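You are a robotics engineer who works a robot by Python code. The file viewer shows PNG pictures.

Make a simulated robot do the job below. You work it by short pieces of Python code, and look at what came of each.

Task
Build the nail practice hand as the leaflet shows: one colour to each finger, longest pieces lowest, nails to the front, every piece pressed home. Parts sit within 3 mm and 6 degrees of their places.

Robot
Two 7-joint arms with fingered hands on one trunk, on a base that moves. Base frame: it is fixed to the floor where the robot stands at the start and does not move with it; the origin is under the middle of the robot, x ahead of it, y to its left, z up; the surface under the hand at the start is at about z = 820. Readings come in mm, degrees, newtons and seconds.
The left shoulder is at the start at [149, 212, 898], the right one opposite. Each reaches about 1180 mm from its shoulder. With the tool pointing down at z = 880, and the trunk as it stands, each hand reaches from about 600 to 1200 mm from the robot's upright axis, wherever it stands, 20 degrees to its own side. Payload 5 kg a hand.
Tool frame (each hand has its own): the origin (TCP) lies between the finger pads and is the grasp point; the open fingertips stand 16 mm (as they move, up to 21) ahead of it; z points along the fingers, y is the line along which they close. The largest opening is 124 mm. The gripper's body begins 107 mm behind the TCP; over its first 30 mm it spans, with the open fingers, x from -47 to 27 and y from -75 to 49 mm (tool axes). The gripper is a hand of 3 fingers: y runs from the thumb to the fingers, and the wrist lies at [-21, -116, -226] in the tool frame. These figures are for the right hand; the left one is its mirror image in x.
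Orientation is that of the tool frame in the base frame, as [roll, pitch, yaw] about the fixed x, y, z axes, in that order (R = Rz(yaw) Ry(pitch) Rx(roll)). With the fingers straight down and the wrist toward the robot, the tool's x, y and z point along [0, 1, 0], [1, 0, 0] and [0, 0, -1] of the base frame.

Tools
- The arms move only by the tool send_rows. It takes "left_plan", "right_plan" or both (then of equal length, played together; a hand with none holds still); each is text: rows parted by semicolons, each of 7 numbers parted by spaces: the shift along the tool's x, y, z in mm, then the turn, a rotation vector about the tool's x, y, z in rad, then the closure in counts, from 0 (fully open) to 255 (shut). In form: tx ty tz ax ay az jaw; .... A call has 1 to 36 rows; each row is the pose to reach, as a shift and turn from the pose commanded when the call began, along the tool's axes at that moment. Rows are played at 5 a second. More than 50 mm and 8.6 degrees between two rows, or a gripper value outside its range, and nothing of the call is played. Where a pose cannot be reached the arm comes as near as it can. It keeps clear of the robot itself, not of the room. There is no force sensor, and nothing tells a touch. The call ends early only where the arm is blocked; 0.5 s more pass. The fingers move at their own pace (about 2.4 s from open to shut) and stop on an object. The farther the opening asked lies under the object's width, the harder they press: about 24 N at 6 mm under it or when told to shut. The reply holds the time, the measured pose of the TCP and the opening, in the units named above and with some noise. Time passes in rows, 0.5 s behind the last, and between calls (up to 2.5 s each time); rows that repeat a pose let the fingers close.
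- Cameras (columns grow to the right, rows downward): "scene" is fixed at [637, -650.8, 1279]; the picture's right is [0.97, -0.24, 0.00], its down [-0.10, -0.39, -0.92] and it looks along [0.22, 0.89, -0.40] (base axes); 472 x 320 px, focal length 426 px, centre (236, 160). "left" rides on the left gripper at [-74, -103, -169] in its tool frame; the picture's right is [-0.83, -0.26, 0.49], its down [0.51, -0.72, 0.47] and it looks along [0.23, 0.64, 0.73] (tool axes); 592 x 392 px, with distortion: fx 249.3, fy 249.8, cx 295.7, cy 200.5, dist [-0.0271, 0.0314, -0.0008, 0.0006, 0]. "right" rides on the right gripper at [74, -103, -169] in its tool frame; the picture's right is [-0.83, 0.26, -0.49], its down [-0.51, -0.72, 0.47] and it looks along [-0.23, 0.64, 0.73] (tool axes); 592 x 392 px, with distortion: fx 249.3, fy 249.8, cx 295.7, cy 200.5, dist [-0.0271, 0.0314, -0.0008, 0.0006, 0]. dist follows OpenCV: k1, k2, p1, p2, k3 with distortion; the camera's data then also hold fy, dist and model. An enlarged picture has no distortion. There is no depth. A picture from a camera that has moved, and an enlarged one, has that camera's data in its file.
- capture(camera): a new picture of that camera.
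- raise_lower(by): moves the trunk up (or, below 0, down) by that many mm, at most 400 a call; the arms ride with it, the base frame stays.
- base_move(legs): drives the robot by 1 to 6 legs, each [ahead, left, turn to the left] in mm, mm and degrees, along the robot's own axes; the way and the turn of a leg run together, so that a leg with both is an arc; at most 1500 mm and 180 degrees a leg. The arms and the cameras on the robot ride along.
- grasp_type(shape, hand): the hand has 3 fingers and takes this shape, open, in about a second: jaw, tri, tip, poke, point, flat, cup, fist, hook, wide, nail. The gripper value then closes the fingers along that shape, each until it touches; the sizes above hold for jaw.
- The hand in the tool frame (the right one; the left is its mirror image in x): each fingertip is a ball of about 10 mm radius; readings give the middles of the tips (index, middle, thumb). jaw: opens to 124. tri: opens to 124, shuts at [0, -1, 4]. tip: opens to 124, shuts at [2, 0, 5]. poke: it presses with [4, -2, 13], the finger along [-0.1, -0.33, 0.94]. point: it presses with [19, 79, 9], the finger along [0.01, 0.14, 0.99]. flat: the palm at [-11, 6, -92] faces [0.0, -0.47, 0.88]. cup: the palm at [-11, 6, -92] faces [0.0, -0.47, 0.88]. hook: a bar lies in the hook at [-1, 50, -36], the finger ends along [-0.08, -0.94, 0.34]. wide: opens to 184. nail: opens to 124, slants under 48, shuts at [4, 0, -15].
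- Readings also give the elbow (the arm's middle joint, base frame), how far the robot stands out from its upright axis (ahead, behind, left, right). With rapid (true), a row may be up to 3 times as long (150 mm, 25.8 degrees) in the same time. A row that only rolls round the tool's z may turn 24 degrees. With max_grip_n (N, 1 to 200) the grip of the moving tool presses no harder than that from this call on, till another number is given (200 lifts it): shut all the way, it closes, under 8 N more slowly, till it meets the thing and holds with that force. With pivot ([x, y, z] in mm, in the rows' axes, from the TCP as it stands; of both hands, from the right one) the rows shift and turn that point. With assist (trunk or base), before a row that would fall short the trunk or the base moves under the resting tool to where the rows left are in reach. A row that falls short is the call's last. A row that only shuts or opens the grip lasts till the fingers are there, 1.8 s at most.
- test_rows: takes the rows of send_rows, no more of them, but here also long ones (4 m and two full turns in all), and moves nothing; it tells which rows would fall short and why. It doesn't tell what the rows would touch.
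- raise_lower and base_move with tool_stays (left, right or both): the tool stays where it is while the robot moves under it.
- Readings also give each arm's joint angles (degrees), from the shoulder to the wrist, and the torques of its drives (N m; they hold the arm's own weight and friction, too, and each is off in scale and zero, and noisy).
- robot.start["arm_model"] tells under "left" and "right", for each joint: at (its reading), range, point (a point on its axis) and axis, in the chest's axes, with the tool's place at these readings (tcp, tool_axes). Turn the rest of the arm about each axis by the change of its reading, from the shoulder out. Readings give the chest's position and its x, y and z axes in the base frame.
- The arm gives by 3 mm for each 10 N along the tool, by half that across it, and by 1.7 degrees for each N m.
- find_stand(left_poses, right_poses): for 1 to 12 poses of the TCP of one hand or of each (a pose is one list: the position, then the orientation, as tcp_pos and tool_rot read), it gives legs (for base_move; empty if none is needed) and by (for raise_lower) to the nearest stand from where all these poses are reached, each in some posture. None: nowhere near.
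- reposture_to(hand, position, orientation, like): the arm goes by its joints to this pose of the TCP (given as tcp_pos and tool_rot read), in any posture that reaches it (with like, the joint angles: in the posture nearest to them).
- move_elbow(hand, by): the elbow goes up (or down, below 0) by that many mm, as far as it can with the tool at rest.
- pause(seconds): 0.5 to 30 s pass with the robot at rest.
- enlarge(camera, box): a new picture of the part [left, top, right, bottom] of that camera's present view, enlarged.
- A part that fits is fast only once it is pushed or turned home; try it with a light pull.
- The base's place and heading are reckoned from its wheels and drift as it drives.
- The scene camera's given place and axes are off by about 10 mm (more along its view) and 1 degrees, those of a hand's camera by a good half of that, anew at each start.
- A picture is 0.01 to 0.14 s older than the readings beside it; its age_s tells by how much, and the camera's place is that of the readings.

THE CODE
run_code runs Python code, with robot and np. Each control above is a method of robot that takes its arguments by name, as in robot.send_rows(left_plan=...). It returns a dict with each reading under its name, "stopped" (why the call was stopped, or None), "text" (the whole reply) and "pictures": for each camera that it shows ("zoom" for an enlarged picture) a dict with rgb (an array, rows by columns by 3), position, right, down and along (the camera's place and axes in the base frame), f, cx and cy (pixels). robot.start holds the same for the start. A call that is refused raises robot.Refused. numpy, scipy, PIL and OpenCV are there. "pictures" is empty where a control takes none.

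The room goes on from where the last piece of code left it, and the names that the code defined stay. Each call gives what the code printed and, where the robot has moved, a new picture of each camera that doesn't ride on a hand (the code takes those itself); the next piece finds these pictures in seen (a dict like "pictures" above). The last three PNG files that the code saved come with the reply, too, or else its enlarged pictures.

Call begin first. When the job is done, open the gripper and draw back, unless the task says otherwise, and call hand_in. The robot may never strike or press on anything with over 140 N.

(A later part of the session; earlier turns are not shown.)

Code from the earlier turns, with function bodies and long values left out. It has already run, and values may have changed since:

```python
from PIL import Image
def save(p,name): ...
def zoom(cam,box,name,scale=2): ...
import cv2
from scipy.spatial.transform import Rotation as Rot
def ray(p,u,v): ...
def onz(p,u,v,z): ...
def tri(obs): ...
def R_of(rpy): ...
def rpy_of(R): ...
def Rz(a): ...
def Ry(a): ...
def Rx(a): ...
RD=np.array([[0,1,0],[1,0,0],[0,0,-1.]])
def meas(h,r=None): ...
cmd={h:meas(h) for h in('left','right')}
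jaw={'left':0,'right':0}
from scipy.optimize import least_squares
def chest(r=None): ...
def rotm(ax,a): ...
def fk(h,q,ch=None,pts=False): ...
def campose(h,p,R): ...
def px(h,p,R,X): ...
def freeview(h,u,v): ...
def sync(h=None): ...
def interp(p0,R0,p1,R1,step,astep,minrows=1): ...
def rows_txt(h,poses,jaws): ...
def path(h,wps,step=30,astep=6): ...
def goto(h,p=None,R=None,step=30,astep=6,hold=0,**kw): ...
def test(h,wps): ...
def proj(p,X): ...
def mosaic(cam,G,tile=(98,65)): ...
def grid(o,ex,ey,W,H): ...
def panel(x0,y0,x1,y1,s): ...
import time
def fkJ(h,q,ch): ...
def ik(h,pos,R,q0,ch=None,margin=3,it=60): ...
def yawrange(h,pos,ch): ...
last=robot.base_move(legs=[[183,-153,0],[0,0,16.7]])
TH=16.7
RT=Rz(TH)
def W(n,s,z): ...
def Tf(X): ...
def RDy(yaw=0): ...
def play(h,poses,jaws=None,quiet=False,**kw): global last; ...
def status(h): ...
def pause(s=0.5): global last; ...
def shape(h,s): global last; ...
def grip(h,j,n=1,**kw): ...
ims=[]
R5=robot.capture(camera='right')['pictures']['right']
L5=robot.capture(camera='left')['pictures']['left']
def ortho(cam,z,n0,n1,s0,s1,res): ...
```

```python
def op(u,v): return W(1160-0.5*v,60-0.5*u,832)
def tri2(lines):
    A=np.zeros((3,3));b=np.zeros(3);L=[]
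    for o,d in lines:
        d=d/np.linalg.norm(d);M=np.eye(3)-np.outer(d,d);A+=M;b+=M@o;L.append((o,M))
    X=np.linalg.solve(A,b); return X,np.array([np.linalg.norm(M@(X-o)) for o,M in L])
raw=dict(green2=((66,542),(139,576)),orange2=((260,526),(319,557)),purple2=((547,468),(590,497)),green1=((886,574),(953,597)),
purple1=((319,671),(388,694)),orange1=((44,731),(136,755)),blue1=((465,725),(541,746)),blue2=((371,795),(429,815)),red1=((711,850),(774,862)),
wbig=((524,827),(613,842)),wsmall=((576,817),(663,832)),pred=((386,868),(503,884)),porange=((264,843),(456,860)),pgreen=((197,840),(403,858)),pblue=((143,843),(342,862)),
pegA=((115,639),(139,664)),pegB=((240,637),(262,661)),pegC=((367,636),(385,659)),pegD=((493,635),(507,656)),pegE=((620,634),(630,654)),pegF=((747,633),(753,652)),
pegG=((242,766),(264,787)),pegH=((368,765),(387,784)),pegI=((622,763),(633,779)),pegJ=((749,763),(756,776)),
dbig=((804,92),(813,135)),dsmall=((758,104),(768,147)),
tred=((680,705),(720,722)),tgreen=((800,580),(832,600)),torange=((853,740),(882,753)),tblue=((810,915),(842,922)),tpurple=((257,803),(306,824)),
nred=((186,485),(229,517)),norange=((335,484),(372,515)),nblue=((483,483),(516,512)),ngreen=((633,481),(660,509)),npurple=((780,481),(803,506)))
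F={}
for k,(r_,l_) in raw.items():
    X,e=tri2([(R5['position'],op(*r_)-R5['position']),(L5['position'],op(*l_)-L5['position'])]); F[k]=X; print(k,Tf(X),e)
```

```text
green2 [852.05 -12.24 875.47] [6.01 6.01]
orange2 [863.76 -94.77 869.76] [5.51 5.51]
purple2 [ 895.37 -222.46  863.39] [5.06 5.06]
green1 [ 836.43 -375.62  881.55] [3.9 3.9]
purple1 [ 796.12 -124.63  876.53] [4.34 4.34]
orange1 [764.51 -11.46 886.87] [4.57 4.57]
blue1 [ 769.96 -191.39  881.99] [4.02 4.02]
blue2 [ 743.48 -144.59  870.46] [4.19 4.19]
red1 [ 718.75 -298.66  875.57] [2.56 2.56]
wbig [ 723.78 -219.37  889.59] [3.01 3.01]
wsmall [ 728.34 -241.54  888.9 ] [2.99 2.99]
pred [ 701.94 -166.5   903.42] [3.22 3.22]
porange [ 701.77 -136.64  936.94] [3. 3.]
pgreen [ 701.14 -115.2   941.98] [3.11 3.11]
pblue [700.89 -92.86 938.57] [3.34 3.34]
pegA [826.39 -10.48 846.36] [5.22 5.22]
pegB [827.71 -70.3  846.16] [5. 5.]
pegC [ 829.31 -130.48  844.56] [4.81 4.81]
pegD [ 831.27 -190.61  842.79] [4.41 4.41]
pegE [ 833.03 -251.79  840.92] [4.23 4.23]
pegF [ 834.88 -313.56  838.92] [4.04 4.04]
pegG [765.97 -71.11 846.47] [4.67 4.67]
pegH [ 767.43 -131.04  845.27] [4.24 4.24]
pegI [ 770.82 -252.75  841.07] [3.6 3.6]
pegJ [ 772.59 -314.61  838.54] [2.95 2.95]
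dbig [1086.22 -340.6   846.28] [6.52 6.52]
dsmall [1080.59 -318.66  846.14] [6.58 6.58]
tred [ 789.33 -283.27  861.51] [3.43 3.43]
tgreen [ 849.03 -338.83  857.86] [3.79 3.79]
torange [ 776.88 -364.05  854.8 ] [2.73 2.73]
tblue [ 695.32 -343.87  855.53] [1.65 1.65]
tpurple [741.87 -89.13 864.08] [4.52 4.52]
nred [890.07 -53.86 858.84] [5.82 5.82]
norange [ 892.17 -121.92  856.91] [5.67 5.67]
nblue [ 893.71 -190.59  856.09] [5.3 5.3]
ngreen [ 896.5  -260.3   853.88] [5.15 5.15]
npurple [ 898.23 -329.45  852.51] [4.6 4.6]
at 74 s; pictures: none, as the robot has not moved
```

```python
def RO(yaw=0,pitch=0,roll=0): return Rz(TH+yaw)@Ry(pitch)@Rx(roll)@RD
PINS=['green2','orange2','purple2','green1','purple1','orange1','blue1','blue2','red1','wbig','wsmall','pred','porange','pgreen','pblue']
PEGS=['peg'+c for c in 'ABCDEFGHIJ']
DATA={'left':[],'right':[]}
def collect(h,names):
    base=robot.capture(camera=h)['pictures'][h]
    uv={k:proj(base,F[k]) for k in names}
    todo=[k for k in names if 12<uv[k][0]<580 and 12<uv[k][1]<380 and (F[k]-base['position'])@base['along']>50 and freeview(h,*uv[k])>-10]
    tiles=[]
    while todo:
        best=None
        for k in todo:
            for dx in(-30,0,30):
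              for dy in(-15,0,15):
                c=uv[k]+[dx,dy]; cov=[j for j in todo if abs(uv[j][0]-c[0])<=34 and abs(uv[j][1]-c[1])<=19]
                if best is None or len(cov)>len(best[1]): best=(c,cov)
        c,cov=best; l=int(np.clip(c[0]-49,0,592-98));t=int(np.clip(c[1]-32,0,392-65))
        tiles.append((robot.enlarge(camera=h,box=[l,t,l+98,t+65])['pictures']['zoom'],cov)); todo=[k for k in todo if k not in cov]
    DATA[h].append(dict(base=base,tiles=tiles,tcp=meas(h),q=last[h+'_joint angles']))
    return len(tiles),sum(len(c) for z,c in tiles)
goto('left',W(740,170,1200),RO(0),hold=1)
posesR=[((720,-380,1080),(10,0,0)),((800,-300,1030),(0,0,0)),((760,-200,1040),(-20,0,0)),((760,-230,1050),(-55,0,0)),((780,-330,1030),(25,0,0)),((820,-330,1060),(0,20,0)),((760,-300,1040),(0,-15,0)),((800,-380,1040),(0,0,25)),((780,-200,1060),(0,0,-20)),((850,-420,1000),(10,0,0)),((820,-170,1040),(0,0,0)),((850,-330,1040),(-35,10,10))]
for p,o in posesR:
    q,e=ik('right',W(*p),RO(*o),last['right_joint angles']); print(p,o,round(e,1),q.round())
```

```text
left t 76.1 T [ 740.37  169.29 1201.9 ] rpyT [-0.4 -0.2  0.1] err [ 0.37 -0.71  1.9 ] [-0.4 -0.2  0.1] w 124.0 q [126.8, 77.5, -69.7, 124.2, 80.8, -86.1, 45.6]
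(720, -380, 1080) (10, 0, 0) 0.1 [ 122.   66.  -80.  137. -112.   80. -117.]
(800, -300, 1030) (0, 0, 0) 0.0 [ 118.   50.  -85.  126. -123.   86. -103.]
(760, -200, 1040) (-20, 0, 0) 0.0 [ 120.   32.  -85.  125. -121.  107.  -73.]
(760, -230, 1050) (-55, 0, 0) 0.0 [ 137.   27. -102.  118.  -99.  110.  -37.]
(780, -330, 1030) (25, 0, 0) 0.0 [ 117.   59.  -83.  127. -114.   69. -132.]
(820, -330, 1060) (0, 20, 0) 0.0 [ 122.   47.  -83.  110. -100.   91. -117.]
(760, -300, 1040) (0, -15, 0) 0.0 [ 117.   53.  -87.  140. -141.   89.  -93.]
(800, -380, 1040) (0, 0, 25) 0.0 [ 111.   70.  -79.  126. -112.   56. -109.]
(780, -200, 1060) (0, 0, -20) 0.3 [ 125.   27.  -89.  120. -121.  109. -100.]
(850, -420, 1000) (10, 0, 0) 0.0 [ 115.   63.  -84.  119. -119.   68. -128.]
(820, -170, 1040) (0, 0, 0) 0.2 [ 120.   33.  -85.  118. -124.   91.  -96.]
(850, -330, 1040) (-35, 10, 10) 0.2 [ 118.   48.  -82.  116. -116.   95.  -75.]
at 76 s; pictures: scene
```

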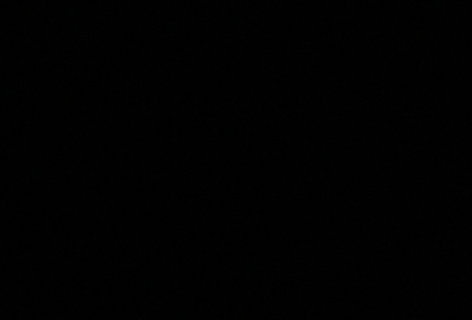

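```python
t0=time.time()
for p,o in posesR:
    try:
        goto('right',W(*p),RO(*o),hold=2,quiet=True); pause(0.7); status('right')
    except RuntimeError: pause(0.7)
    print(collect('right',PINS+PEGS),time.time()-t0)
z,cov=DATA['right'][1]['tiles'][0]
im=z['rgb'].copy()
for k in cov: cv2.circle(im,tuple(int(x) for x in proj(z,F[k])),4,(255,0,0),1)
Image.fromarray(im).save('a.png')
```

```text
right t 77.4 T [ 721.4  -378.36 1076.6 ] rpyT [-0.1 -0.2 10. ] err [ 1.4   1.64 -3.4 ] [-0.06 -0.21  0.  ] w 48.9 q [121.5, 66.4, -80.0, 137.0, -112.9, 80.0, -117.2]
(10, 24) 8.639374017715454
right t 79.8 T [ 801.58 -300.41 1029.3 ] rpyT [-0.1 -0.1  0. ] err [ 1.58 -0.41 -0.7 ] [-0.1 -0.1  0. ] w 48.7 q [117.3, 49.9, -83.5, 126.4, -123.6, 86.4, -103.2]
(12, 21) 19.822097539901733
right t 82.1 T [ 759.86 -199.36 1039.4 ] rpyT [ -0.2  -0.2 -19.9] err [-0.14  0.64 -0.6 ] [-0.26 -0.12  0.1 ] w 48.8 q [124.7, 32.1, -88.9, 125.4, -118.5, 104.8, -70.7]
(10, 20) 29.201781272888184
right t 84.5 T [ 760.01 -230.52 1049.5 ] rpyT [  0.   -0.2 -54.8] err [ 0.01 -0.52 -0.5 ] [-0.16 -0.12  0.2 ] w 48.8 q [143.1, 25.2, -108.0, 118.8, -95.7, 104.0, -36.2]
(10, 17) 39.4547655582428
right t 88.7 T [ 780.82 -330.31 1029.1 ] rpyT [-0.1 -0.5 24.8] err [ 0.82 -0.31 -0.9 ] [ 0.12 -0.5  -0.2 ] w 48.8 q [145.9, 57.1, -115.8, 127.7, -110.7, 53.9, -125.1]
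(11, 25) 50.037081480026245
right t 91.1 T [ 819.31 -331.1  1059.8 ] rpyT [-0.  19.6  0.2] err [-0.69 -1.1  -0.2 ] [ 0.  -0.4  0.2] w 48.8 q [147.8, 45.0, -114.7, 110.7, -88.0, 71.9, -115.9]
(10, 22) 59.713879346847534
right t 93.7 T [ 759.65 -299.94 1038.4 ] rpyT [  0.  -15.1   0. ] err [-0.35  0.06 -1.6 ] [ 0.  -0.1  0. ] w 48.8 q [146.9, 48.5, -119.2, 139.8, -137.6, 75.9, -77.4]
(11, 21) 70.46142625808716
right t 96.1 T [ 798.72 -378.17 1039.4 ] rpyT [24.9  -0.18  0.02] err [-1.28  1.83 -0.6 ] [-0.1  -0.18  0.02] w 48.8 q [144.9, 68.9, -116.3, 126.8, -110.2, 45.5, -103.3]
(11, 23) 79.94935250282288
right t 99.2 T [ 779.39 -198.64 1058.1 ] rpyT [-19.9   -0.19   0.27] err [-0.61  1.36 -1.9 ] [ 0.1  -0.19  0.27] w 48.8 q [151.0, 22.1, -115.6, 120.0, -106.8, 85.1, -89.6]
(11, 23) 90.76364946365356
right t 102.2 T [ 850.66 -417.66  998.8 ] rpyT [ 0.  0. 10.] err [ 0.66  2.34 -1.2 ] [-0.  0. -0.] w 48.8 q [144.3, 59.6, -119.2, 119.1, -114.5, 54.9, -120.4]
(7, 9) 98.89464068412781
right t 105.4 T [ 818.37 -170.67 1041.4 ] rpyT [-0.1  0.1 -0. ] err [-1.63 -0.67  1.4 ] [-0.1  0.1 -0. ] w 48.8 q [142.9, 30.1, -110.5, 118.0, -113.4, 72.8, -85.8]
(7, 13) 107.06783723831177
right t 108.2 T [ 848.86 -333.18 1041.1 ] rpyT [  9.95   9.85 -34.78] err [-1.14 -3.18  1.1 ] [-0.13 -0.09  0.23] w 48.8 q [143.1, 46.5, -111.2, 116.7, -105.9, 78.6, -69.1]
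(6, 10) 114.15496945381165
at 108 s; pictures: scene, a.png
```

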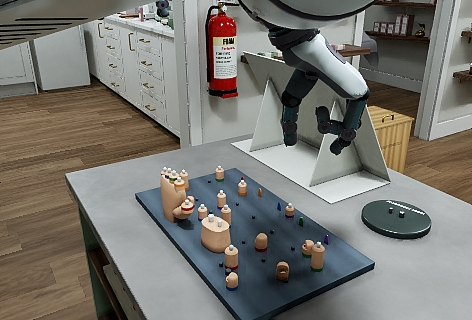

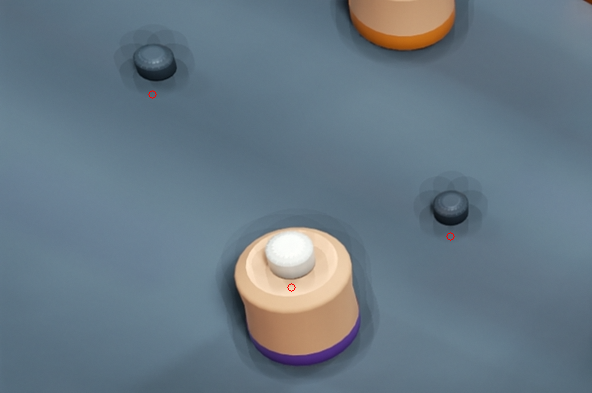

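```python
goto('right',W(860,-560,1100),RO(-10),hold=1)
posesL=[((740,30,1080),(-10,0,0)),((800,-30,1030),(0,0,0)),((760,-130,1040),(20,0,0)),((760,-100,1050),(50,0,0)),((780,0,1030),(-25,0,0)),((820,-20,1060),(0,20,0)),((780,-60,1040),(0,-15,0)),((800,40,1040),(0,0,-25)),((780,-150,1060),(0,0,20)),((820,-160,1030),(0,0,0)),((780,60,1000),(-35,-30,-10)),((740,-40,1030),(-10,-35,0))]
for p,o in posesL:
    q,e=ik('left',W(*p),RO(*o),last['left_joint angles']); print(p,o,round(e,1),q.round())
```

```text
right t 110.6 T [ 861.48 -558.72 1100.2 ] rpyT [  0.1  -0.1 -10. ] err [1.48 1.28 0.2 ] [ 0.08 -0.12 -0.  ] w 48.8 q [150.1, 69.2, -113.0, 114.0, -108.7, 70.1, -121.3]
(740, 30, 1080) (-10, 0, 0) 0.0 [123.  68. -81. 133.  70. -77.  56.]
(800, -30, 1030) (0, 0, 0) 0.0 [120.  55. -85. 127.  59. -82.  72.]
(760, -130, 1040) (20, 0, 0) 0.2 [ 123.   38.  -87.  128.   60. -104.  104.]
(760, -100, 1050) (50, 0, 0) 0.1 [ 132.   34.  -96.  123.   74. -112.  133.]
(780, 0, 1030) (-25, 0, 0) 0.0 [118.  64. -83. 126.  70. -66.  41.]
(820, -20, 1060) (0, 20, 0) 0.0 [123.  49. -83. 110.  81. -90.  59.]
(780, -60, 1040) (0, -15, 0) 0.0 [119.  55. -88. 137.  40. -84.  84.]
(800, 40, 1040) (0, 0, -25) 0.1 [115.  73. -82. 124.  73. -53.  64.]
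(780, -150, 1060) (0, 0, 20) 0.3 [ 126.   30.  -89.  122.   59. -107.   78.]
(820, -160, 1030) (0, 0, 0) 0.2 [121.  38. -87. 120.  57. -87.  81.]
(780, 60, 1000) (-35, -30, -10) 0.2 [108.  83. -90. 125.  91. -14.   0.]
(740, -40, 1030) (-10, -35, 0) 52.3 [104.  66. -84. 141.  13. -63.  81.]
at 111 s; pictures: scene
```

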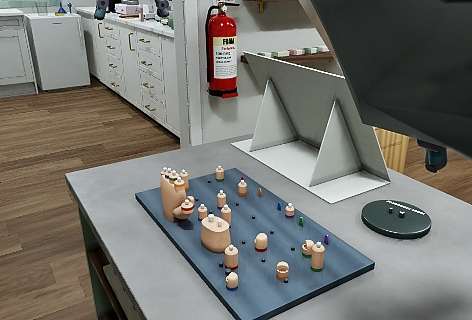

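```python
shape('left','fist'); print(last['left_fingertips'])
posesL[-1]=((820,-40,1030),(-10,-25,0))
for p,o in posesL:
    try:
        goto('left',W(*p),RO(*o),hold=2,quiet=True); pause(0.7); status('left')
    except RuntimeError: pause(0.7)
    print(collect('left',PINS+PEGS))
save(DATA['left'][-2]['base'],'a.png')
```

```text
[[-8.9, -7.3, -68.5], [13.4, -8.8, -67.4], [-26.7, 25.9, -23.8]]
left t 115.0 T [ 739.29   26.47 1080.4 ] rpyT [ 0.1  0.  -9.8] err [-0.71 -3.53  0.4 ] [ 0.1  -0.02  0.2 ] w 0.0 q [119.7, 67.5, -78.1, 133.2, 68.5, -78.0, 56.7]
(9, 24)
left t 117.2 T [ 802.7   -30.13 1032.  ] rpyT [-0.  -0.2 -0.1] err [ 2.7  -0.13  2.  ] [-0.  -0.2 -0.1] w 0.0 q [115.8, 55.0, -82.1, 126.3, 57.1, -82.8, 71.0]
(11, 20)
left t 119.6 T [ 759.09 -128.87 1039.5 ] rpyT [-0.3 -0.2 19.8] err [-0.91  1.13 -0.5 ] [-0.21 -0.29 -0.2 ] w 0.0 q [119.7, 38.5, -84.2, 128.3, 58.1, -104.9, 102.9]
(10, 18)
left t 121.9 T [ 759.49 -100.38 1051.2 ] rpyT [-0.1  0.1 50.2] err [-0.51 -0.38  1.2 ] [-0.14 -0.01  0.2 ] w 0.0 q [134.7, 33.8, -99.9, 122.9, 75.0, -108.9, 134.1]
(9, 17)
left t 125.8 T [ 780.7    -0.46 1033.  ] rpyT [ -0.1  -0.2 -25. ] err [ 0.7  -0.46  3.  ] [-0.18 -0.14  0.  ] w 0.0 q [136.2, 63.8, -104.7, 126.3, 72.0, -57.1, 43.7]
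(10, 25)
left t 128.3 T [ 820.09  -19.48 1061.5 ] rpyT [-0.11 19.9   0.06] err [0.09 0.52 1.5 ] [-0.1 -0.1  0.1] w 0.0 q [140.5, 48.5, -105.6, 109.8, 88.7, -77.2, 60.4]
(11, 23)
left t 130.7 T [ 778.19  -59.63 1042.4 ] rpyT [ -0.21 -15.     0.05] err [-1.81  0.37  2.4 ] [-0.2 -0.  -0. ] w 0.0 q [136.3, 53.3, -108.2, 137.0, 41.3, -76.7, 92.9]
(10, 18)
left t 133.0 T [ 799.06   38.82 1042.2 ] rpyT [-25.3   -0.36   0.07] err [-0.94 -1.18  2.2 ] [-0.3  -0.36  0.07] w 0.0 q [136.2, 73.0, -107.7, 124.4, 74.0, -46.0, 66.7]
(10, 24)
left t 136.1 T [ 778.36 -148.85 1061.8 ] rpyT [20.1  -0.38  0.06] err [-1.64  1.15  1.8 ] [ 0.1  -0.38  0.06] w 0.0 q [145.7, 27.5, -109.8, 122.0, 69.0, -90.3, 86.4]
(12, 22)
left t 138.4 T [ 818.83 -159.74 1032.9 ] rpyT [ 0.1 -0.1  0.1] err [-1.17  0.26  2.9 ] [ 0.1 -0.1  0.1] w 0.0 q [139.8, 36.4, -107.7, 120.4, 63.7, -73.9, 89.3]
(10, 16)
left t 141.8 T [ 782.77   59.37 1000.9 ] rpyT [ -9.72 -30.04 -35.1 ] err [ 2.77 -0.63  0.9 ] [ 0.18 -0.17  0.04] w 0.0 q [141.5, 81.4, -126.9, 124.5, 93.7, -8.9, -0.4]
(9, 25)
left t 145.0 T [ 818.99  -41.6  1032.8 ] rpyT [  0.  -25.1  -9.9] err [-1.01 -1.6   2.8 ] [-0.02 -0.1   0.1 ] w 0.0 q [127.1, 60.7, -105.1, 135.0, 24.8, -62.5, 84.9]
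(6, 12)
at 145 s; pictures: scene, a.png
```

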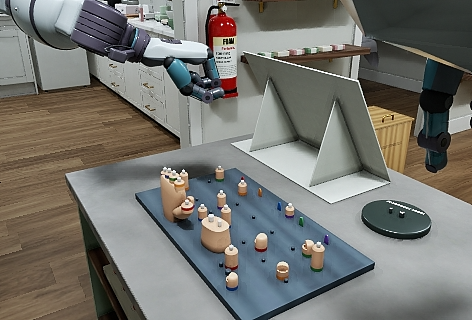

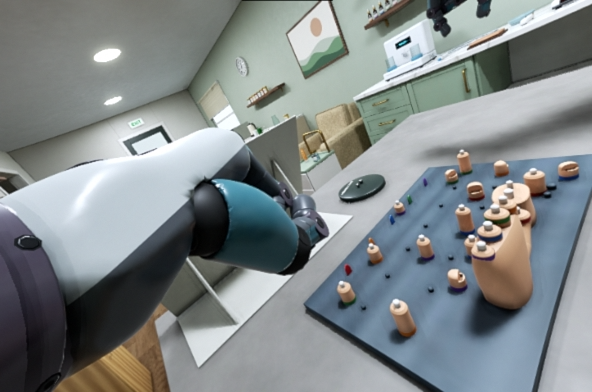

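```python
from scipy import ndimage as ndi
def whiteblobs(z,dist,diam=7.):
    im=z['rgb'].astype(float); im=cv2.GaussianBlur(im,(0,0),0.8)
    mx=im.max(2); rb=(im[...,0]-im[...,2])/(mx+1)
    m=(rb<0.13)&(rb>-0.06)&(mx>110)&(np.abs(im[...,1]-(im[...,0]+im[...,2])/2)<14)
    d=diam*z['f']/dist; k=max(3,int(d*0.3)|1)
    m=cv2.morphologyEx(m.astype('u1'),cv2.MORPH_OPEN,cv2.getStructuringElement(cv2.MORPH_ELLIPSE,(k,k)))
    out=[]
    for c in cv2.findContours(m,cv2.RETR_EXTERNAL,cv2.CHAIN_APPROX_NONE)[0]:
        hl=cv2.convexHull(c); A=cv2.contourArea(hl); x,y,w,hh=cv2.boundingRect(c)
        if x<2 or y<2 or x+w>m.shape[1]-2 or y+hh>m.shape[0]-2: continue
        if not(0.55*d*d<A<2.2*d*d) or cv2.contourArea(c)<0.9*A: continue
        M=cv2.moments(hl); out.append((np.array([M['m10']/M['m00'],M['m01']/M['m00']]),hl,A/d/d))
    return out
CAL={'left':np.zeros(6),'right':np.zeros(6),'scene':np.zeros(6)}
def fix(p,h,c=None):
    c=CAL[h] if c is None else c
    Rc=np.array([p['right'],p['down'],p['along']],float).T
    U,_,Vt=np.linalg.svd(Rc);Rc=U@Vt
    q=dict(p); q['position']=np.array(p['position'])+Rc@c[:3]; Rn=Rc@Rot.from_rotvec(np.radians(c[3:6])).as_matrix()
    q['right'],q['down'],q['along']=Rn.T; return q
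z,cov=DATA['right'][1]['tiles'][0]; print({k:v for k,v in z.items() if k!='rgb'}); print({k:v for k,v in DATA['right'][1]['base'].items() if k!='rgb'})
def detect(tol):
    OBS=[];ch=[]
    for h in DATA:
        for i,D in enumerate(DATA[h]):
            for z,cov in D['tiles']:
                zf=fix(z,h)
                for k in cov:
                    if k not in PINS: continue
                    dist=(F[k]-zf['position'])@zf['along']; u=proj(zf,F[k])
                    bl=whiteblobs(z,dist,10 if k=='wbig' else 7)
                    if not bl: continue
                    b=min(bl,key=lambda b:np.linalg.norm(b[0]-u))
                    if np.linalg.norm(b[0]-u)*dist/z['f']<tol:
                        OBS.append((h,i,k,z,b[0])); im=z['rgb'].copy(); cv2.polylines(im,[b[1]],True,(255,0,0),1)
                        ch.append(cv2.getRectSubPix(im,(80,80),tuple(map(float,b[0]))))
    return OBS,ch
OBS,chips=detect(11); print(len(OBS))
def sheet(ch,n):
    ch=ch+[np.zeros_like(ch[0])]*(-len(ch)%n); return np.vstack([np.hstack(ch[i:i+n]) for i in range(0,len(ch),n)])
Image.fromarray(sheet(chips,17)).save('a.png')
```

```text
{'position': array([ 733.1,  -15.4, 1199.2]), 'right': array([ 0.49, -0.72,  0.49]), 'down': array([-0.54, -0.69, -0.47]), 'along': array([ 0.68, -0.04, -0.73]), 'f': 1498.2, 'cx': 1473.7, 'cy': 123.4, 'age_s': 0.111}
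{'position': array([ 733.1,  -15.4, 1199.2]), 'right': array([ 0.49, -0.72,  0.49]), 'down': array([-0.54, -0.69, -0.47]), 'along': array([ 0.68, -0.04, -0.73]), 'f': 249.3, 'cx': 295.7, 'cy': 200.5, 'fy': 249.8, 'dist': array([-0.03,  0.03, -0.  ,  0.  ,  0.  ]), 'model': 'radial', 'age_s': 0.111}
227
at 145 s; pictures: a.png
```

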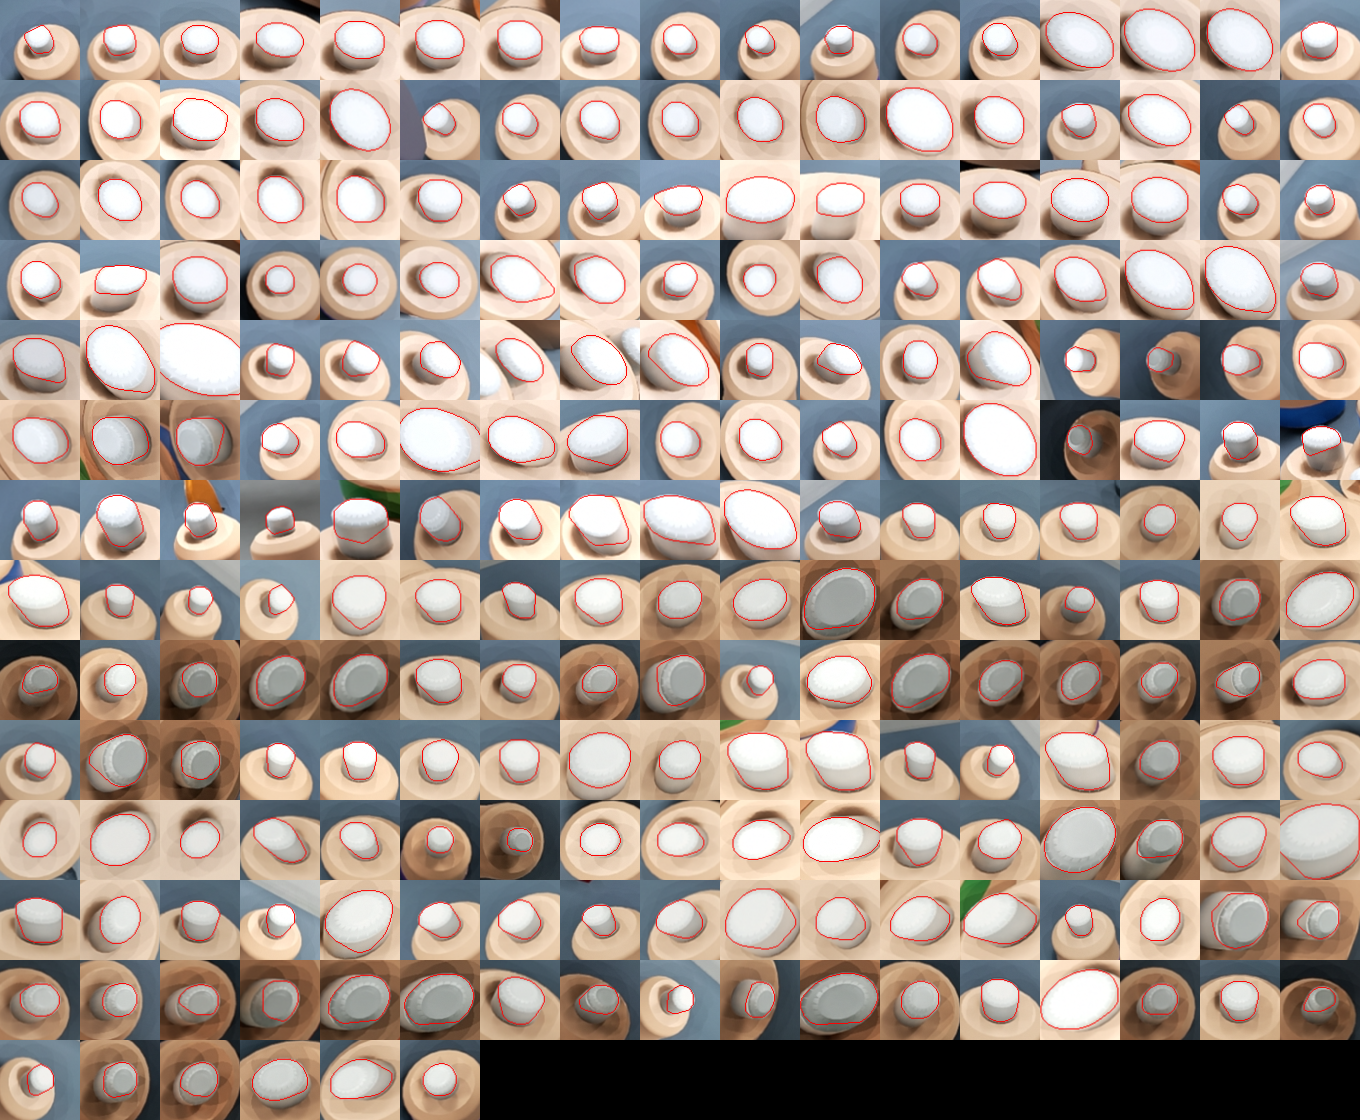

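```python
def vview(p,X,half=12,res=0.1,up=np.array([0,0,1.])):
    "view of picture p looking straight at X, upright; returns image and the virtual camera"
    o=np.array(p['position']); a=X-o; d=np.linalg.norm(a); a=a/d
    r=np.cross(a,up); r/=np.linalg.norm(r); dn=np.cross(a,r)
    hx,hy=(half,half) if np.isscalar(half) else half
    Wd,Hd=int(2*hx/res),int(2*hy/res)
    G=grid(X-r*res*(Wd-1)/2-dn*res*(Hd-1)/2,r*res,dn*res,Wd,Hd); w=proj(p,G)
    im=cv2.remap(p['rgb'],w[...,0].astype('f4'),w[...,1].astype('f4'),cv2.INTER_CUBIC)
    return dict(rgb=im,position=o,right=r,down=dn,along=a,f=d/res,cx=(Wd-1)/2,cy=(Hd-1)/2)
def bundle(OBS,names,verbose=True,scale=0.5):
    idx={k:i for i,k in enumerate(names)}
    pre=[]
    for h,i,k,z,uv in OBS:
        z0=fix(z,h,np.zeros(6)); Rc=np.array([z0['right'],z0['down'],z0['along']]).T
        d=np.array([(uv[0]-z['cx'])/z['f'],(uv[1]-z['cy'])/z['f'],1]); pre.append((z0['position'],Rc,d/np.linalg.norm(d)))
    O=np.array([p[0] for p in pre]);RC=np.array([p[1] for p in pre]);Dd=np.array([p[2] for p in pre]);hi=np.array([o[0]=='right' for o in OBS]).astype(int);ki=np.array([idx[o[2]] for o in OBS])
    def res(x):
        c=x[:12].reshape(2,6);X=x[12:].reshape(-1,3)[ki]
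        Rr=Rot.from_rotvec(np.radians(c[:,3:])).as_matrix()[hi]
        o=O+np.einsum('nij,nj->ni',RC,c[hi,:3]); d=np.einsum('nij,njk,nk->ni',RC,Rr,Dd)
        v=X-o; return (v-d*(v*d).sum(1)[:,None])
    x0=np.r_[CAL['left'],CAL['right'],np.array([F[k] for k in names]).ravel()]
    s=least_squares(lambda x:res(x).ravel(),x0,loss='soft_l1',f_scale=scale)
    CAL['left']=s.x[:6];CAL['right']=s.x[6:12]
    for k in names: F[k]=s.x[12+3*idx[k]:15+3*idx[k]]
    e=res(s.x); n=np.linalg.norm(e,axis=1)
    if verbose:
        print(CAL,'median',np.median(n),'90%',np.percentile(n,90))
        for h in DATA:
            for i in range(len(DATA[h])):
                m=[j for j,o in enumerate(OBS) if o[0]==h and o[1]==i]
                if m: print(h,i,len(m),Tf(np.median(e[m],0)),np.median(n[m]).round(2))
    return e
bundle(OBS,PINS,False,1.0); print(CAL)
OBS,chips=detect(4); print(len(OBS)); e=bundle(OBS,PINS)
for k in PINS: print(k,Tf(F[k]))
```

```text
{'left': array([-5.17, -2.06, -8.84,  0.06, -0.16,  0.26]), 'right': array([ 1.34,  8.79,  2.16,  0.35, -0.62,  0.05]), 'scene': array([0., 0., 0., 0., 0., 0.])}
227
{'left': array([-5.02, -2.18, -8.77,  0.02, -0.16,  0.24]), 'right': array([ 1.51,  8.78,  2.44,  0.34, -0.66,  0.05]), 'scene': array([0., 0., 0., 0., 0., 0.])} median 0.6328349948950409 90% 1.516415364949786
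left 0 11 [-0.56 -0.02 -0.15] 0.6
left 1 10 [0.2  0.33 0.  ] 0.42
left 2 10 [0.14 0.83 0.13] 0.87
left 3 8 [ 0.01 -0.43 -0.13] 0.49
left 4 14 [ 1.21 -0.05  0.25] 1.29
left 5 8 [-0.31 -0.2  -0.  ] 0.43
left 6 9 [-0.33 -0.42 -0.11] 0.63
left 7 10 [-0.42  0.04 -0.09] 0.44
left 8 13 [-0.37  0.15 -0.09] 0.5
left 9 7 [ 0.24 -0.56 -0.08] 0.64
left 10 7 [ 0.66 -0.18  0.47] 0.91
left 11 6 [ 0.51 -0.61  0.56] 1.0
right 0 13 [0.02 0.07 0.03] 0.18
right 1 10 [ 0.25 -1.55 -0.28] 1.56
right 2 12 [-0.82  0.3  -0.19] 0.97
right 3 8 [-0.32 -0.28  0.08] 0.46
right 4 13 [ 0.39 -0.21  0.02] 0.45
right 5 12 [ 0.26  0.04 -0.04] 0.33
right 6 11 [-1.26  0.54 -0.58] 1.49
right 7 10 [0.67 0.24 0.26] 0.75
right 8 13 [0.54 0.63 0.06] 0.86
right 9 3 [-0.2  -0.39 -0.02] 0.61
right 10 7 [-1.    0.66 -0.29] 1.3
right 11 2 [-1.07  0.04 -0.2 ] 1.09
green2 [856.86  -5.68 866.57]
orange2 [867.12 -91.59 863.07]
purple2 [ 897.68 -222.29  858.26]
green1 [ 835.96 -377.58  880.  ]
purple1 [ 797.38 -123.11  870.19]
orange1 [766.64  -5.25 875.93]
blue1 [ 769.29 -191.82  878.85]
blue2 [ 743.13 -144.22  865.02]
red1 [ 716.88 -301.08  873.53]
wbig [ 722.84 -220.94  886.6 ]
wsmall [ 727.23 -243.57  886.75]
pred [ 701.61 -167.31  897.56]
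porange [ 701.07 -137.42  931.09]
pgreen [ 700.88 -114.7   935.06]
pblue [700.48 -91.45 930.6 ]
at 145 s; pictures: none, as the robot has not moved
```

```python
def look(h,X,half=25,res=0.1,cal=True):
    "enlarged, upright, calibrated view of the place X"
    base=robot.capture(camera=h)['pictures'][h]; b=fix(base,h); H,Wd=base['rgb'].shape[:2]
    hx,hy=(half,half) if np.isscalar(half) else half
    a=X-b['position']; a/=np.linalg.norm(a); r=np.cross(a,[0,0,1.]); r/=np.linalg.norm(r); dn=np.cross(a,r)
    c=proj(b,np.array([X+r*hx*i+dn*hy*j for i in(-1,1) for j in(-1,1)]))
    lo=c.min(0);hi=c.max(0); ce=(lo+hi)/2; w=max(hi[0]-lo[0]+2,(hi[1]-lo[1]+2)*Wd/H,Wd/6.05); w=min(w,Wd); hh=w*H/Wd
    l=int(np.clip(ce[0]-w/2,0,Wd-w));t=int(np.clip(ce[1]-hh/2,0,H-hh))
    z=robot.enlarge(camera=h,box=[l,t,int(l+w),int(t+hh)])['pictures']['zoom']
    v=vview(fix(z,h),X,(hx,hy),res); v['zoom']=z; v['h']=h; return v
# commanded-vs-read test
import copy
def withalpha(al):
    out=[]
    for h,i,k,z,uv in OBS:
        p,o=(posesL if h=='left' else posesR)[i]; pc,Rc=W(*p),RO(*o); pm,Rm=DATA[h][i]['tcp']
        pt=pc+al[0]*(pm-pc); Rt=Rot.from_rotvec(al[1]*Rot.from_matrix(Rm@Rc.T).as_rotvec()).as_matrix()@Rc
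        dR=Rt@Rm.T; q=dict(z); q['position']=pt+dR@(z['position']-pm)
        for a_ in('right','down','along'): q[a_]=dR@z[a_]
        out.append((h,i,k,q,uv))
    return out
C0=copy.deepcopy(CAL);F0=dict(F)
for al in((0,0),(.5,.5),(1,1),(0,1),(1,0),(.5,1),(1,.5)):
    e=bundle(withalpha(al),PINS,False); n=np.linalg.norm(e,axis=1); print(al,np.median(n),np.sqrt((n**2).mean()))
CAL.update(C0);F.update(F0)
vs=[look('left',F[k]-[0,0,20],(22,35),0.1) for k in('green1','purple2','tgreen')]
Image.fromarray(np.hstack([v['rgb'] for v in vs])).save('a.png')
```

```text
(0, 0) 1.8635547768216512 2.1566193353444563
(0.5, 0.5) 1.237197367504354 1.425716627759882
(1, 1) 0.6328370416624014 0.9093235135565135
(0, 1) 1.649330806075642 2.0440376374893017
(1, 0) 0.8574425536827258 1.1417675868370478
(0.5, 1) 1.1340209697276755 1.3774872764848547
(1, 0.5) 0.7371311445086138 0.9842811348998072
at 145 s; pictures: a.png
```

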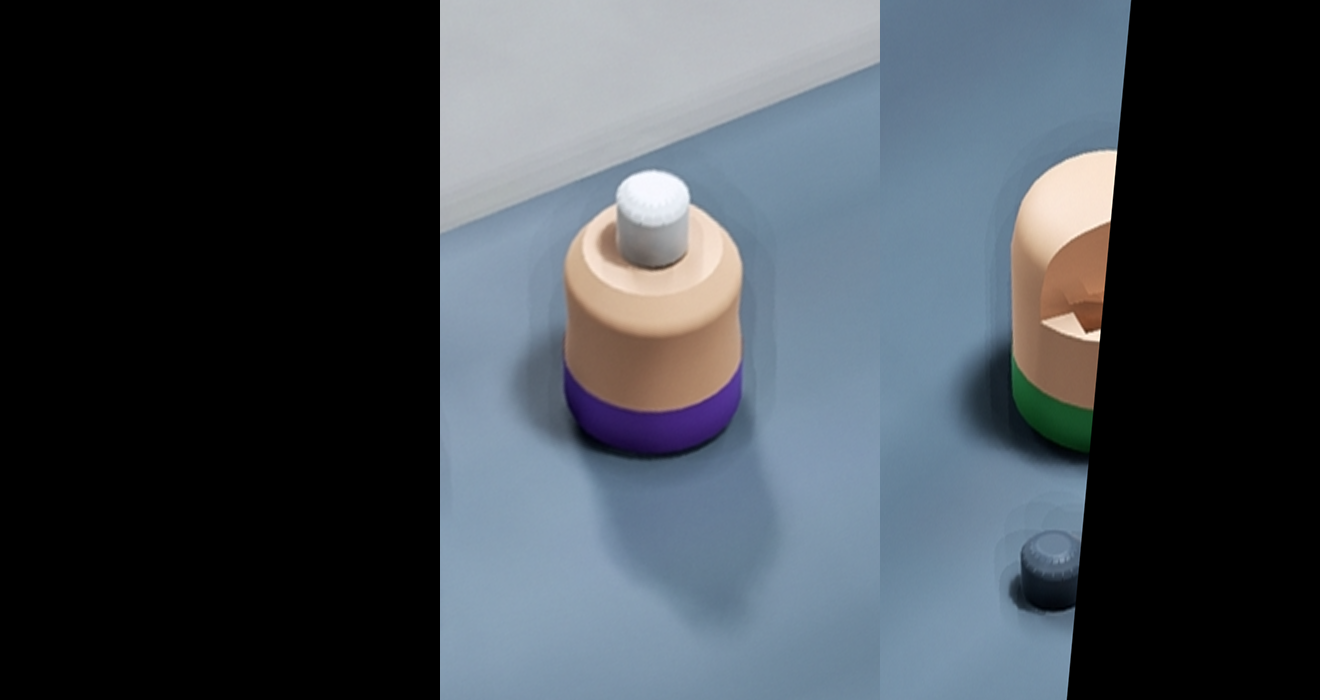

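```python
Sb=robot.capture(camera='scene')['pictures']['scene']
# first guess from hand-read pin pixels of the start pictures (enlarged [140,160,260,260] and [210,200,350,300])
def zpx(box,u,v):
    w=box[2]-box[0];hh=box[3]-box[1]; s=min(472/w,320/hh)*2; cx=(box[0]+box[2])/2;cy=(box[1]+box[3])/2
    return np.array([cx+(u-472)/s,cy+(v-320)/s])
b1=[140,160,260,260];b2=[210,200,350,300]
sp=dict(green2=zpx(b1,597,46),orange1=zpx(b1,367,71),pblue=zpx(b1,275,62),pgreen=zpx(b1,306,77),porange=zpx(b1,338,118),pred=zpx(b1,388,264),purple1=zpx(b1,609,204),blue2=zpx(b1,486,292),blue1=zpx(b1,638,296),wbig=zpx(b1,543,359),wsmall=zpx(b1,597,391),orange2=zpx(b1,744,138),purple2=zpx(b2,537,31),green1=zpx(b2,720,279),red1=zpx(b2,160,298))
def rs(c): return np.r_[np.array([proj(fix(Sb,'scene',c),F[k])-sp[k] for k in sp]).ravel(),c[:3]/50]
s=least_squares(rs,np.zeros(6)); CAL['scene']=s.x; print(s.x,np.abs(s.fun).max())
vs=[look('scene',F[k]-[0,0,20],(16,32),0.1) for k in('green1','green2','orange2','red1')]
vs2=[look('scene',F[k]-[0,0,10],(16,22),0.1) for k in('tgreen','torange','tred','tblue')]
Image.fromarray(np.vstack([np.hstack([v['rgb'] for v in vs]),np.hstack([v['rgb'] for v in vs2])])).save('a.png')
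```

```text
[ 4.49 -1.76  5.66  0.13 -0.09  0.3 ] 0.658126671609665
at 145 s; pictures: a.png
```

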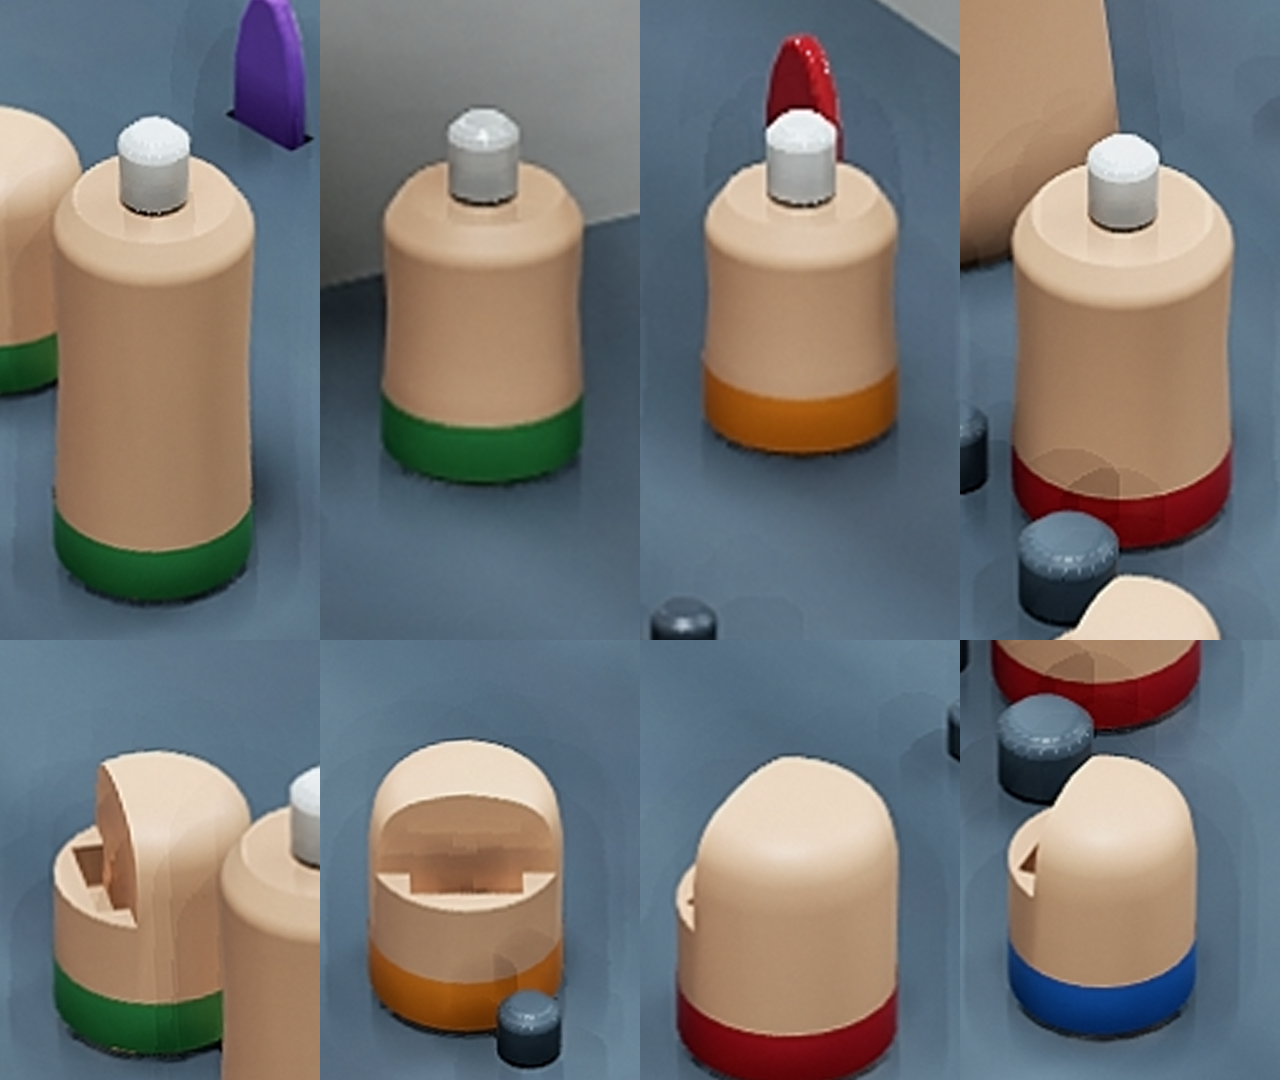

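```python
for p,y in (((1083,-330,870),14),((1083,-330,960),14),((1099,-393,980),14),((1099,-393,980),24),((1083,-345,1120),14),((1083,-345,1120),24),((1072,-286,1100),14),((695,-345,850),0),((695,-345,850),-60),((700,-115,900),0),((766,-5,860),0),((857,-5,860),0),((725,-232,865),-90)):
    q,e=ik('right',W(*p),RO(y),last['right_joint angles']); print(p,y,round(e,1),q.round())
test('right',[(W(780,-280,1020),RO(0)),(W(740,-240,1000),RO(-90)),(W(725,-232,980),RO(-169)),(W(725,-232,865),RO(-169))])
test('right',[(W(1000,-400,1100),RO(0)),(W(1099,-393,1120),RO(14)),(W(1083,-330,870),RO(14))])
```

```text
(1083, -330, 870) 14 0.2 [ 124.   32. -115.   75. -105.   38. -137.]
(1083, -330, 960) 14 0.1 [ 129.   33. -113.   77. -100.   44. -141.]
(1099, -393, 980) 14 0.0 [ 130.   37. -112.   73.  -94.   44. -151.]
(1099, -393, 980) 24 0.1 [ 128.   37. -110.   71.  -85.   43. -168.]
(1083, -345, 1120) 14 0.2 [ 138.   35. -108.   75.  -91.   55. -149.]
(1083, -345, 1120) 24 0.0 [ 137.   35. -106.   73.  -84.   53. -165.]
(1072, -286, 1100) 14 0.0 [ 137.   31. -108.   78.  -95.   55. -142.]
(695, -345, 850) 0 0.0 [ 126.   54. -123.  138. -147.   71.  -80.]
(695, -345, 850) -60 0.0 [ 123.   38. -116.  130. -119.  103.  -25.]
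(700, -115, 900) 0 0.2 [ 129.   21. -114.  128. -130.   82.  -64.]
(766, -5, 860) 0 0.0 [ 124.    8. -113.  109. -129.   78.  -68.]
(857, -5, 860) 0 0.0 [ 124.    8. -113.   97. -127.   71.  -78.]
(725, -232, 865) -90 0.0 [ 119.   21. -107.  110.  -96.  111.    1.]
every row is in reach
right fingertips at the last pose, as now bent (base frame): [[730.0, -31.0, 860.0], [759.0, -1.0, 922.0], [793.0, 3.0, 861.0]]
every row is in reach
right fingertips at the last pose, as now bent (base frame): [[1162.0, 13.0, 865.0], [1135.0, -18.0, 927.0], [1101.0, -23.0, 866.0]]
at 145 s; pictures: scene
```

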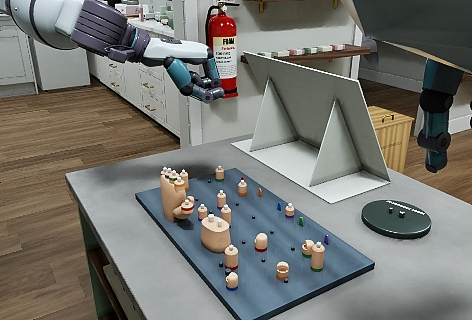

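```python
def unit(v): return np.asarray(v,float)/np.linalg.norm(v)
def frame(O,ax,C):
    d=C-O; e1=unit(d-ax*(d@ax)); return e1,np.cross(ax,e1),(d@e1),d@ax
def f_side(O,ax,C,rz,sides=(1,-1)):
    e1,e2,rho,hh=frame(O,ax,C); P=[];N=[]
    for r,z in rz:
        c=r/rho; s=np.sqrt(1-c*c)
        for k in sides:
            n=c*e1+k*s*e2; P.append(O+r*n+z*ax);N.append(n)
    return P,N
def f_arc(O,ax,C,r,z,a0=-75,a1=75,n=16):
    e1,e2,rho,hh=frame(O,ax,C); P=[];N=[]
    for a in np.radians(np.linspace(a0,a1,n)):
        p=O+r*(np.cos(a)*e1+np.sin(a)*e2)+z*ax; t=-np.sin(a)*e1+np.cos(a)*e2
        P.append(p);N.append(unit(np.cross(t,p-C)))
    return P,N
def f_top(O,ax,C,circ,a0=-80,a1=80,n=12):
    circ=np.array(circ); v=unit(O+circ[0,1]*ax-C); up=unit(ax-v*(ax@v)); rt=np.cross(v,up); P=[];N=[]
    for a in np.radians(np.linspace(a0,a1,n)):
        nn=np.cos(a)*up+np.sin(a)*rt; nz=nn@ax; pr=nn-nz*ax; m=np.linalg.norm(pr)
        i=np.argmax(circ[:,0]*m+circ[:,1]*nz); P.append(O+circ[i,0]*pr/m+circ[i,1]*ax);N.append(nn)
    return P,N
def cat(*L): return np.array(sum([list(l[0]) for l in L],[])),np.array(sum([list(l[1]) for l in L],[]))
PH=8.0
def f_pin(O,ax,C,r=3.5,z0=0,ph=None,top=True):
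    ph=ph or PH
    L=[f_side(O,ax,C,[(r,z0+z) for z in np.linspace(1.2,ph-2.5,6)])]
    if top: L.append(f_top(O,ax,C,[(r,z0+ph-2.0),(r-.45,z0+ph-1.0),(r-1.4,z0+ph)]))
    return cat(*L)
def prep(v):
    if 'lab' not in v:
        v['lab']=cv2.GaussianBlur(cv2.cvtColor(v['rgb'].astype('f4')/255,cv2.COLOR_RGB2Lab),(0,0),1.0)*np.array([0.7,1,1],'f4')
        v['ok']=cv2.erode((v['rgb'].astype(int).sum(2)>0).astype('u1'),np.ones((7,7),'u1'),borderValue=0)
    return v['lab']
def imgpts(v,P,N):
    u=proj(v,P); n=proj(v,P+0.05*N)-u; return u,n/np.linalg.norm(n,axis=1)[:,None]
def edges(v,u,n,w):
    lab=prep(v); t=np.arange(-int(w)-2,int(w)+3)
    X=(u[:,None,:]+t[None,:,None]*n[:,None,:]).astype('f4'); tg=np.c_[-n[:,1],n[:,0]].astype('f4')[:,None,:]
    s=sum(cv2.remap(lab,*np.ascontiguousarray((X+k*tg).transpose(2,0,1)),cv2.INTER_LINEAR,borderMode=cv2.BORDER_REPLICATE) for k in(-2,0,2))/3
    ok=cv2.remap(v['ok'],*np.ascontiguousarray(X.transpose(2,0,1)),cv2.INTER_NEAREST)[:,1:-1]
    g=np.linalg.norm(s[:,2:]-s[:,:-2],axis=2)/2*ok; tt=t[1:-1]
    pk=(g[:,1:-1]>=g[:,:-2])&(g[:,1:-1]>=g[:,2:])
    sc=np.sqrt(g[:,1:-1])*pk*np.exp(-0.5*(tt[1:-1]/(0.8*w))**2); i=sc.argmax(1)+1; r=np.arange(len(u))
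    a_,b_,c_=g[r,i-1],g[r,i],g[r,i+1]; off=np.clip(0.5*(a_-c_)/np.minimum(a_-2*b_+c_,-1e-6),-1,1)
    return u+n*(tt[i]+off)[:,None],b_*(sc.max(1)>0)
def coarse(v,P,N,R_=50):
    lab=prep(v); u,n=imgpts(v,P,N)
    gx=cv2.Sobel(lab,-1,1,0,ksize=3)/8*v['ok'][...,None];gy=cv2.Sobel(lab,-1,0,1,ksize=3)/8*v['ok'][...,None]
    sc=np.zeros((2*R_+1,2*R_+1),'f4')
    pad=R_+400; gx=cv2.copyMakeBorder(gx,pad,pad,pad,pad,cv2.BORDER_CONSTANT);gy=cv2.copyMakeBorder(gy,pad,pad,pad,pad,cv2.BORDER_CONSTANT)
    for (x,y),(a,b) in zip(u,n):
        x=int(round(x))+pad;y=int(round(y))+pad
        if not(R_<=x<gx.shape[1]-R_-1 and R_<=y<gx.shape[0]-R_-1): continue
        A=gx[y-R_:y+R_+1,x-R_:x+R_+1];B=gy[y-R_:y+R_+1,x-R_:x+R_+1]
        sc+=np.minimum(np.sqrt(np.maximum(np.linalg.norm(a*A+b*B,axis=2)-0.5*np.linalg.norm(-b*A+a*B,axis=2),0)),2.0)
    sc=cv2.GaussianBlur(sc,(0,0),1.0); j,i=np.unravel_index(sc.argmax(),sc.shape); return np.array([i-R_,j-R_],float)
def fitmodel(model,x0,sig,views,R_=40,ws=(8,5,4,3),shift_sig=None,draw=True,col=(0,255,0),gmin=0.5):
    "model(x,C,k)->P,N. sig: prior sigmas. shift_sig: allow a picture shift (mm) for each view"
    x0=np.array(x0,float);x=x0.copy();sig=np.array(sig,float);nv=len(views);sh=np.zeros((nv,2))
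    pre=[coarse(v,*model(x,v['position'],k),R_) if R_ else np.zeros(2) for k,v in enumerate(views)]
    for it,w in enumerate(ws):
        E=[]
        for k,v in enumerate(views):
            u,n=imgpts(v,*model(x,v['position'],k)); e,g=edges(v,u+sh[k]+(pre[k] if it==0 else 0),n,w); E.append((e,n,np.minimum(g/2,1)*(g>gmin)))
        def res(y):
            xx=y[:len(x)]; s_=y[len(x):].reshape(-1,2) if shift_sig else sh; out=[]
            for k,v in enumerate(views):
                u=proj(v,model(xx,v['position'],k)[0])+s_[k]; out.append(((u-E[k][0])*E[k][1]).sum(1)*E[k][2])
            out.append((xx-x0)/sig*0.5)
            if shift_sig: out.append(s_.ravel()/10/shift_sig*0.5)
            return np.concatenate(out)
        y=np.r_[x,sh.ravel()] if shift_sig else x
        if it==0: y=least_squares(res,y,loss='soft_l1',f_scale=2,max_nfev=12).x
        y=least_squares(res,y,loss='cauchy',f_scale=1.2,max_nfev=12).x; x=y[:len(x)]
        if shift_sig: sh=y[len(x):].reshape(-1,2)
    q=[]
    for k,v in enumerate(views):
        u=proj(v,model(x,v['position'],k)[0])+sh[k]; d=np.abs(((u-E[k][0])*E[k][1]).sum(1)); good=(d<2)&(E[k][2]>0); q.append(round(float(good.mean()),2))
        if draw:
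            im=v.setdefault('ov',v['rgb'].copy())
            for p_,g_ in zip(u,good): cv2.circle(im,(int(round(p_[0]*4)),int(round(p_[1]*4))),5,col if g_ else (255,0,0),-1,cv2.LINE_AA,2)
    return x,q,sh/10
def show(views,name='a.png',n=None,maxw=1500):
    ims=[v.get('ov',v['rgb']) if isinstance(v,dict) else v for v in views]; H=max(i.shape[0] for i in ims);Wd=max(i.shape[1] for i in ims)
    ims=[cv2.copyMakeBorder(i,0,H-i.shape[0],0,(Wd-i.shape[1] if n else 0)+4,cv2.BORDER_CONSTANT) for i in ims]
    im=sheet(ims,n) if n else np.hstack(ims); s=min(1,maxw/im.shape[1],1200/im.shape[0])
    if s<1: im=cv2.resize(im,None,fx=s,fy=s,interpolation=cv2.INTER_AREA)
    Image.fromarray(im).save(name)
UP=np.array([0,0,1.])
def axis(a,b): return unit(RT@np.array([np.tan(np.radians(a)),np.tan(np.radians(b)),1]))
def f_seg(O,ax,C,r,L,band=6.0,pin=True,waist=0.4):
    Ls=[f_arc(O,ax,C,r,band),f_side(O,ax,C,[(r,z) for z in(2.5,3.5,4.5,5.5)]),
        f_side(O,ax,C,[(r-waist*np.sin(np.pi*t)**2,band+t*(L-4-band)) for t in np.linspace(0.08,0.97,9)])]
    if pin: Ls.append(f_pin(O,ax,C,3.5,L))
    return cat(*Ls)
RAD=dict(green=10,orange=9.6,red=11,blue=9.3,purple=8.8)
goto('left',W(700,60,1060),RO(-15,-10,0),hold=2);pause(.7)
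allv=[]
SEG={}
for k in('green2','orange2','purple2','green1','purple1','orange1','blue1','blue2','red1'):
    L0=F[k][2]-6-832; vs=[look(h,F[k]-[0,0,L0/2+2],(16,32),0.1) for h in('scene','left')]
    def m(x,C,j): return f_seg(W(*x[:3]),UP,C,x[3],x[4])
    x,q,sh=fitmodel(m,[*Tf(F[k])[:2],832,RAD[k[:-1]],L0],[3,3,3,1,3],vs,shift_sig=0.7); print(k,x,q,sh.ravel()); allv+=vs; SEG[k]=x
show(allv[:8],'a.png',4);show(allv[8:],'b.png',5)
```

```text
left t 146.8 T [ 702.51   57.35 1059.8 ] rpyT [ -0.  -10.4 -15.1] err [ 2.51 -2.65 -0.2 ] [-0.1  -0.39 -0.1 ] w 0.0 q [135.3, 80.7, -102.0, 142.4, 57.9, -59.7, 56.0]
green2 [855.37  -7.69 838.99   9.93  27.23] [0.95, 0.89] [ 0.68  3.98 -0.18  2.91]
orange2 [865.49 -92.69 836.24   9.59  24.34] [0.95, 0.88] [0.92 1.96 0.72 1.08]
purple2 [ 896.16 -223.74  834.05    8.8    20.34] [0.97, 0.95] [0.16 0.17 0.22 0.15]
green1 [ 835.33 -378.65  833.28    9.98   42.54] [0.95, 0.97] [-0.91 -0.05  0.77  0.04]
purple1 [ 795.8  -125.02  839.37    8.71   31.25] [0.83, 0.88] [ 0.37  4.09 -0.2   3.2 ]
orange1 [765.68  -7.62 838.91   9.55  38.16] [0.71, 0.92] [-0.29  3.46 -0.42  2.98]
blue1 [ 767.51 -192.7   836.76    9.19   39.42] [0.74, 0.95] [1.02 2.1  0.08 1.05]
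blue2 [ 742.13 -147.22  832.86    9.24   26.92] [0.7, 0.42] [-0.6  -0.9  -0.98  0.86]
red1 [ 718.11 -303.26  832.32   10.99   35.74] [0.83, 0.77] [-1.9   0.29  1.37 -0.35]
at 148 s; pictures: scene, a.png, b.png
```

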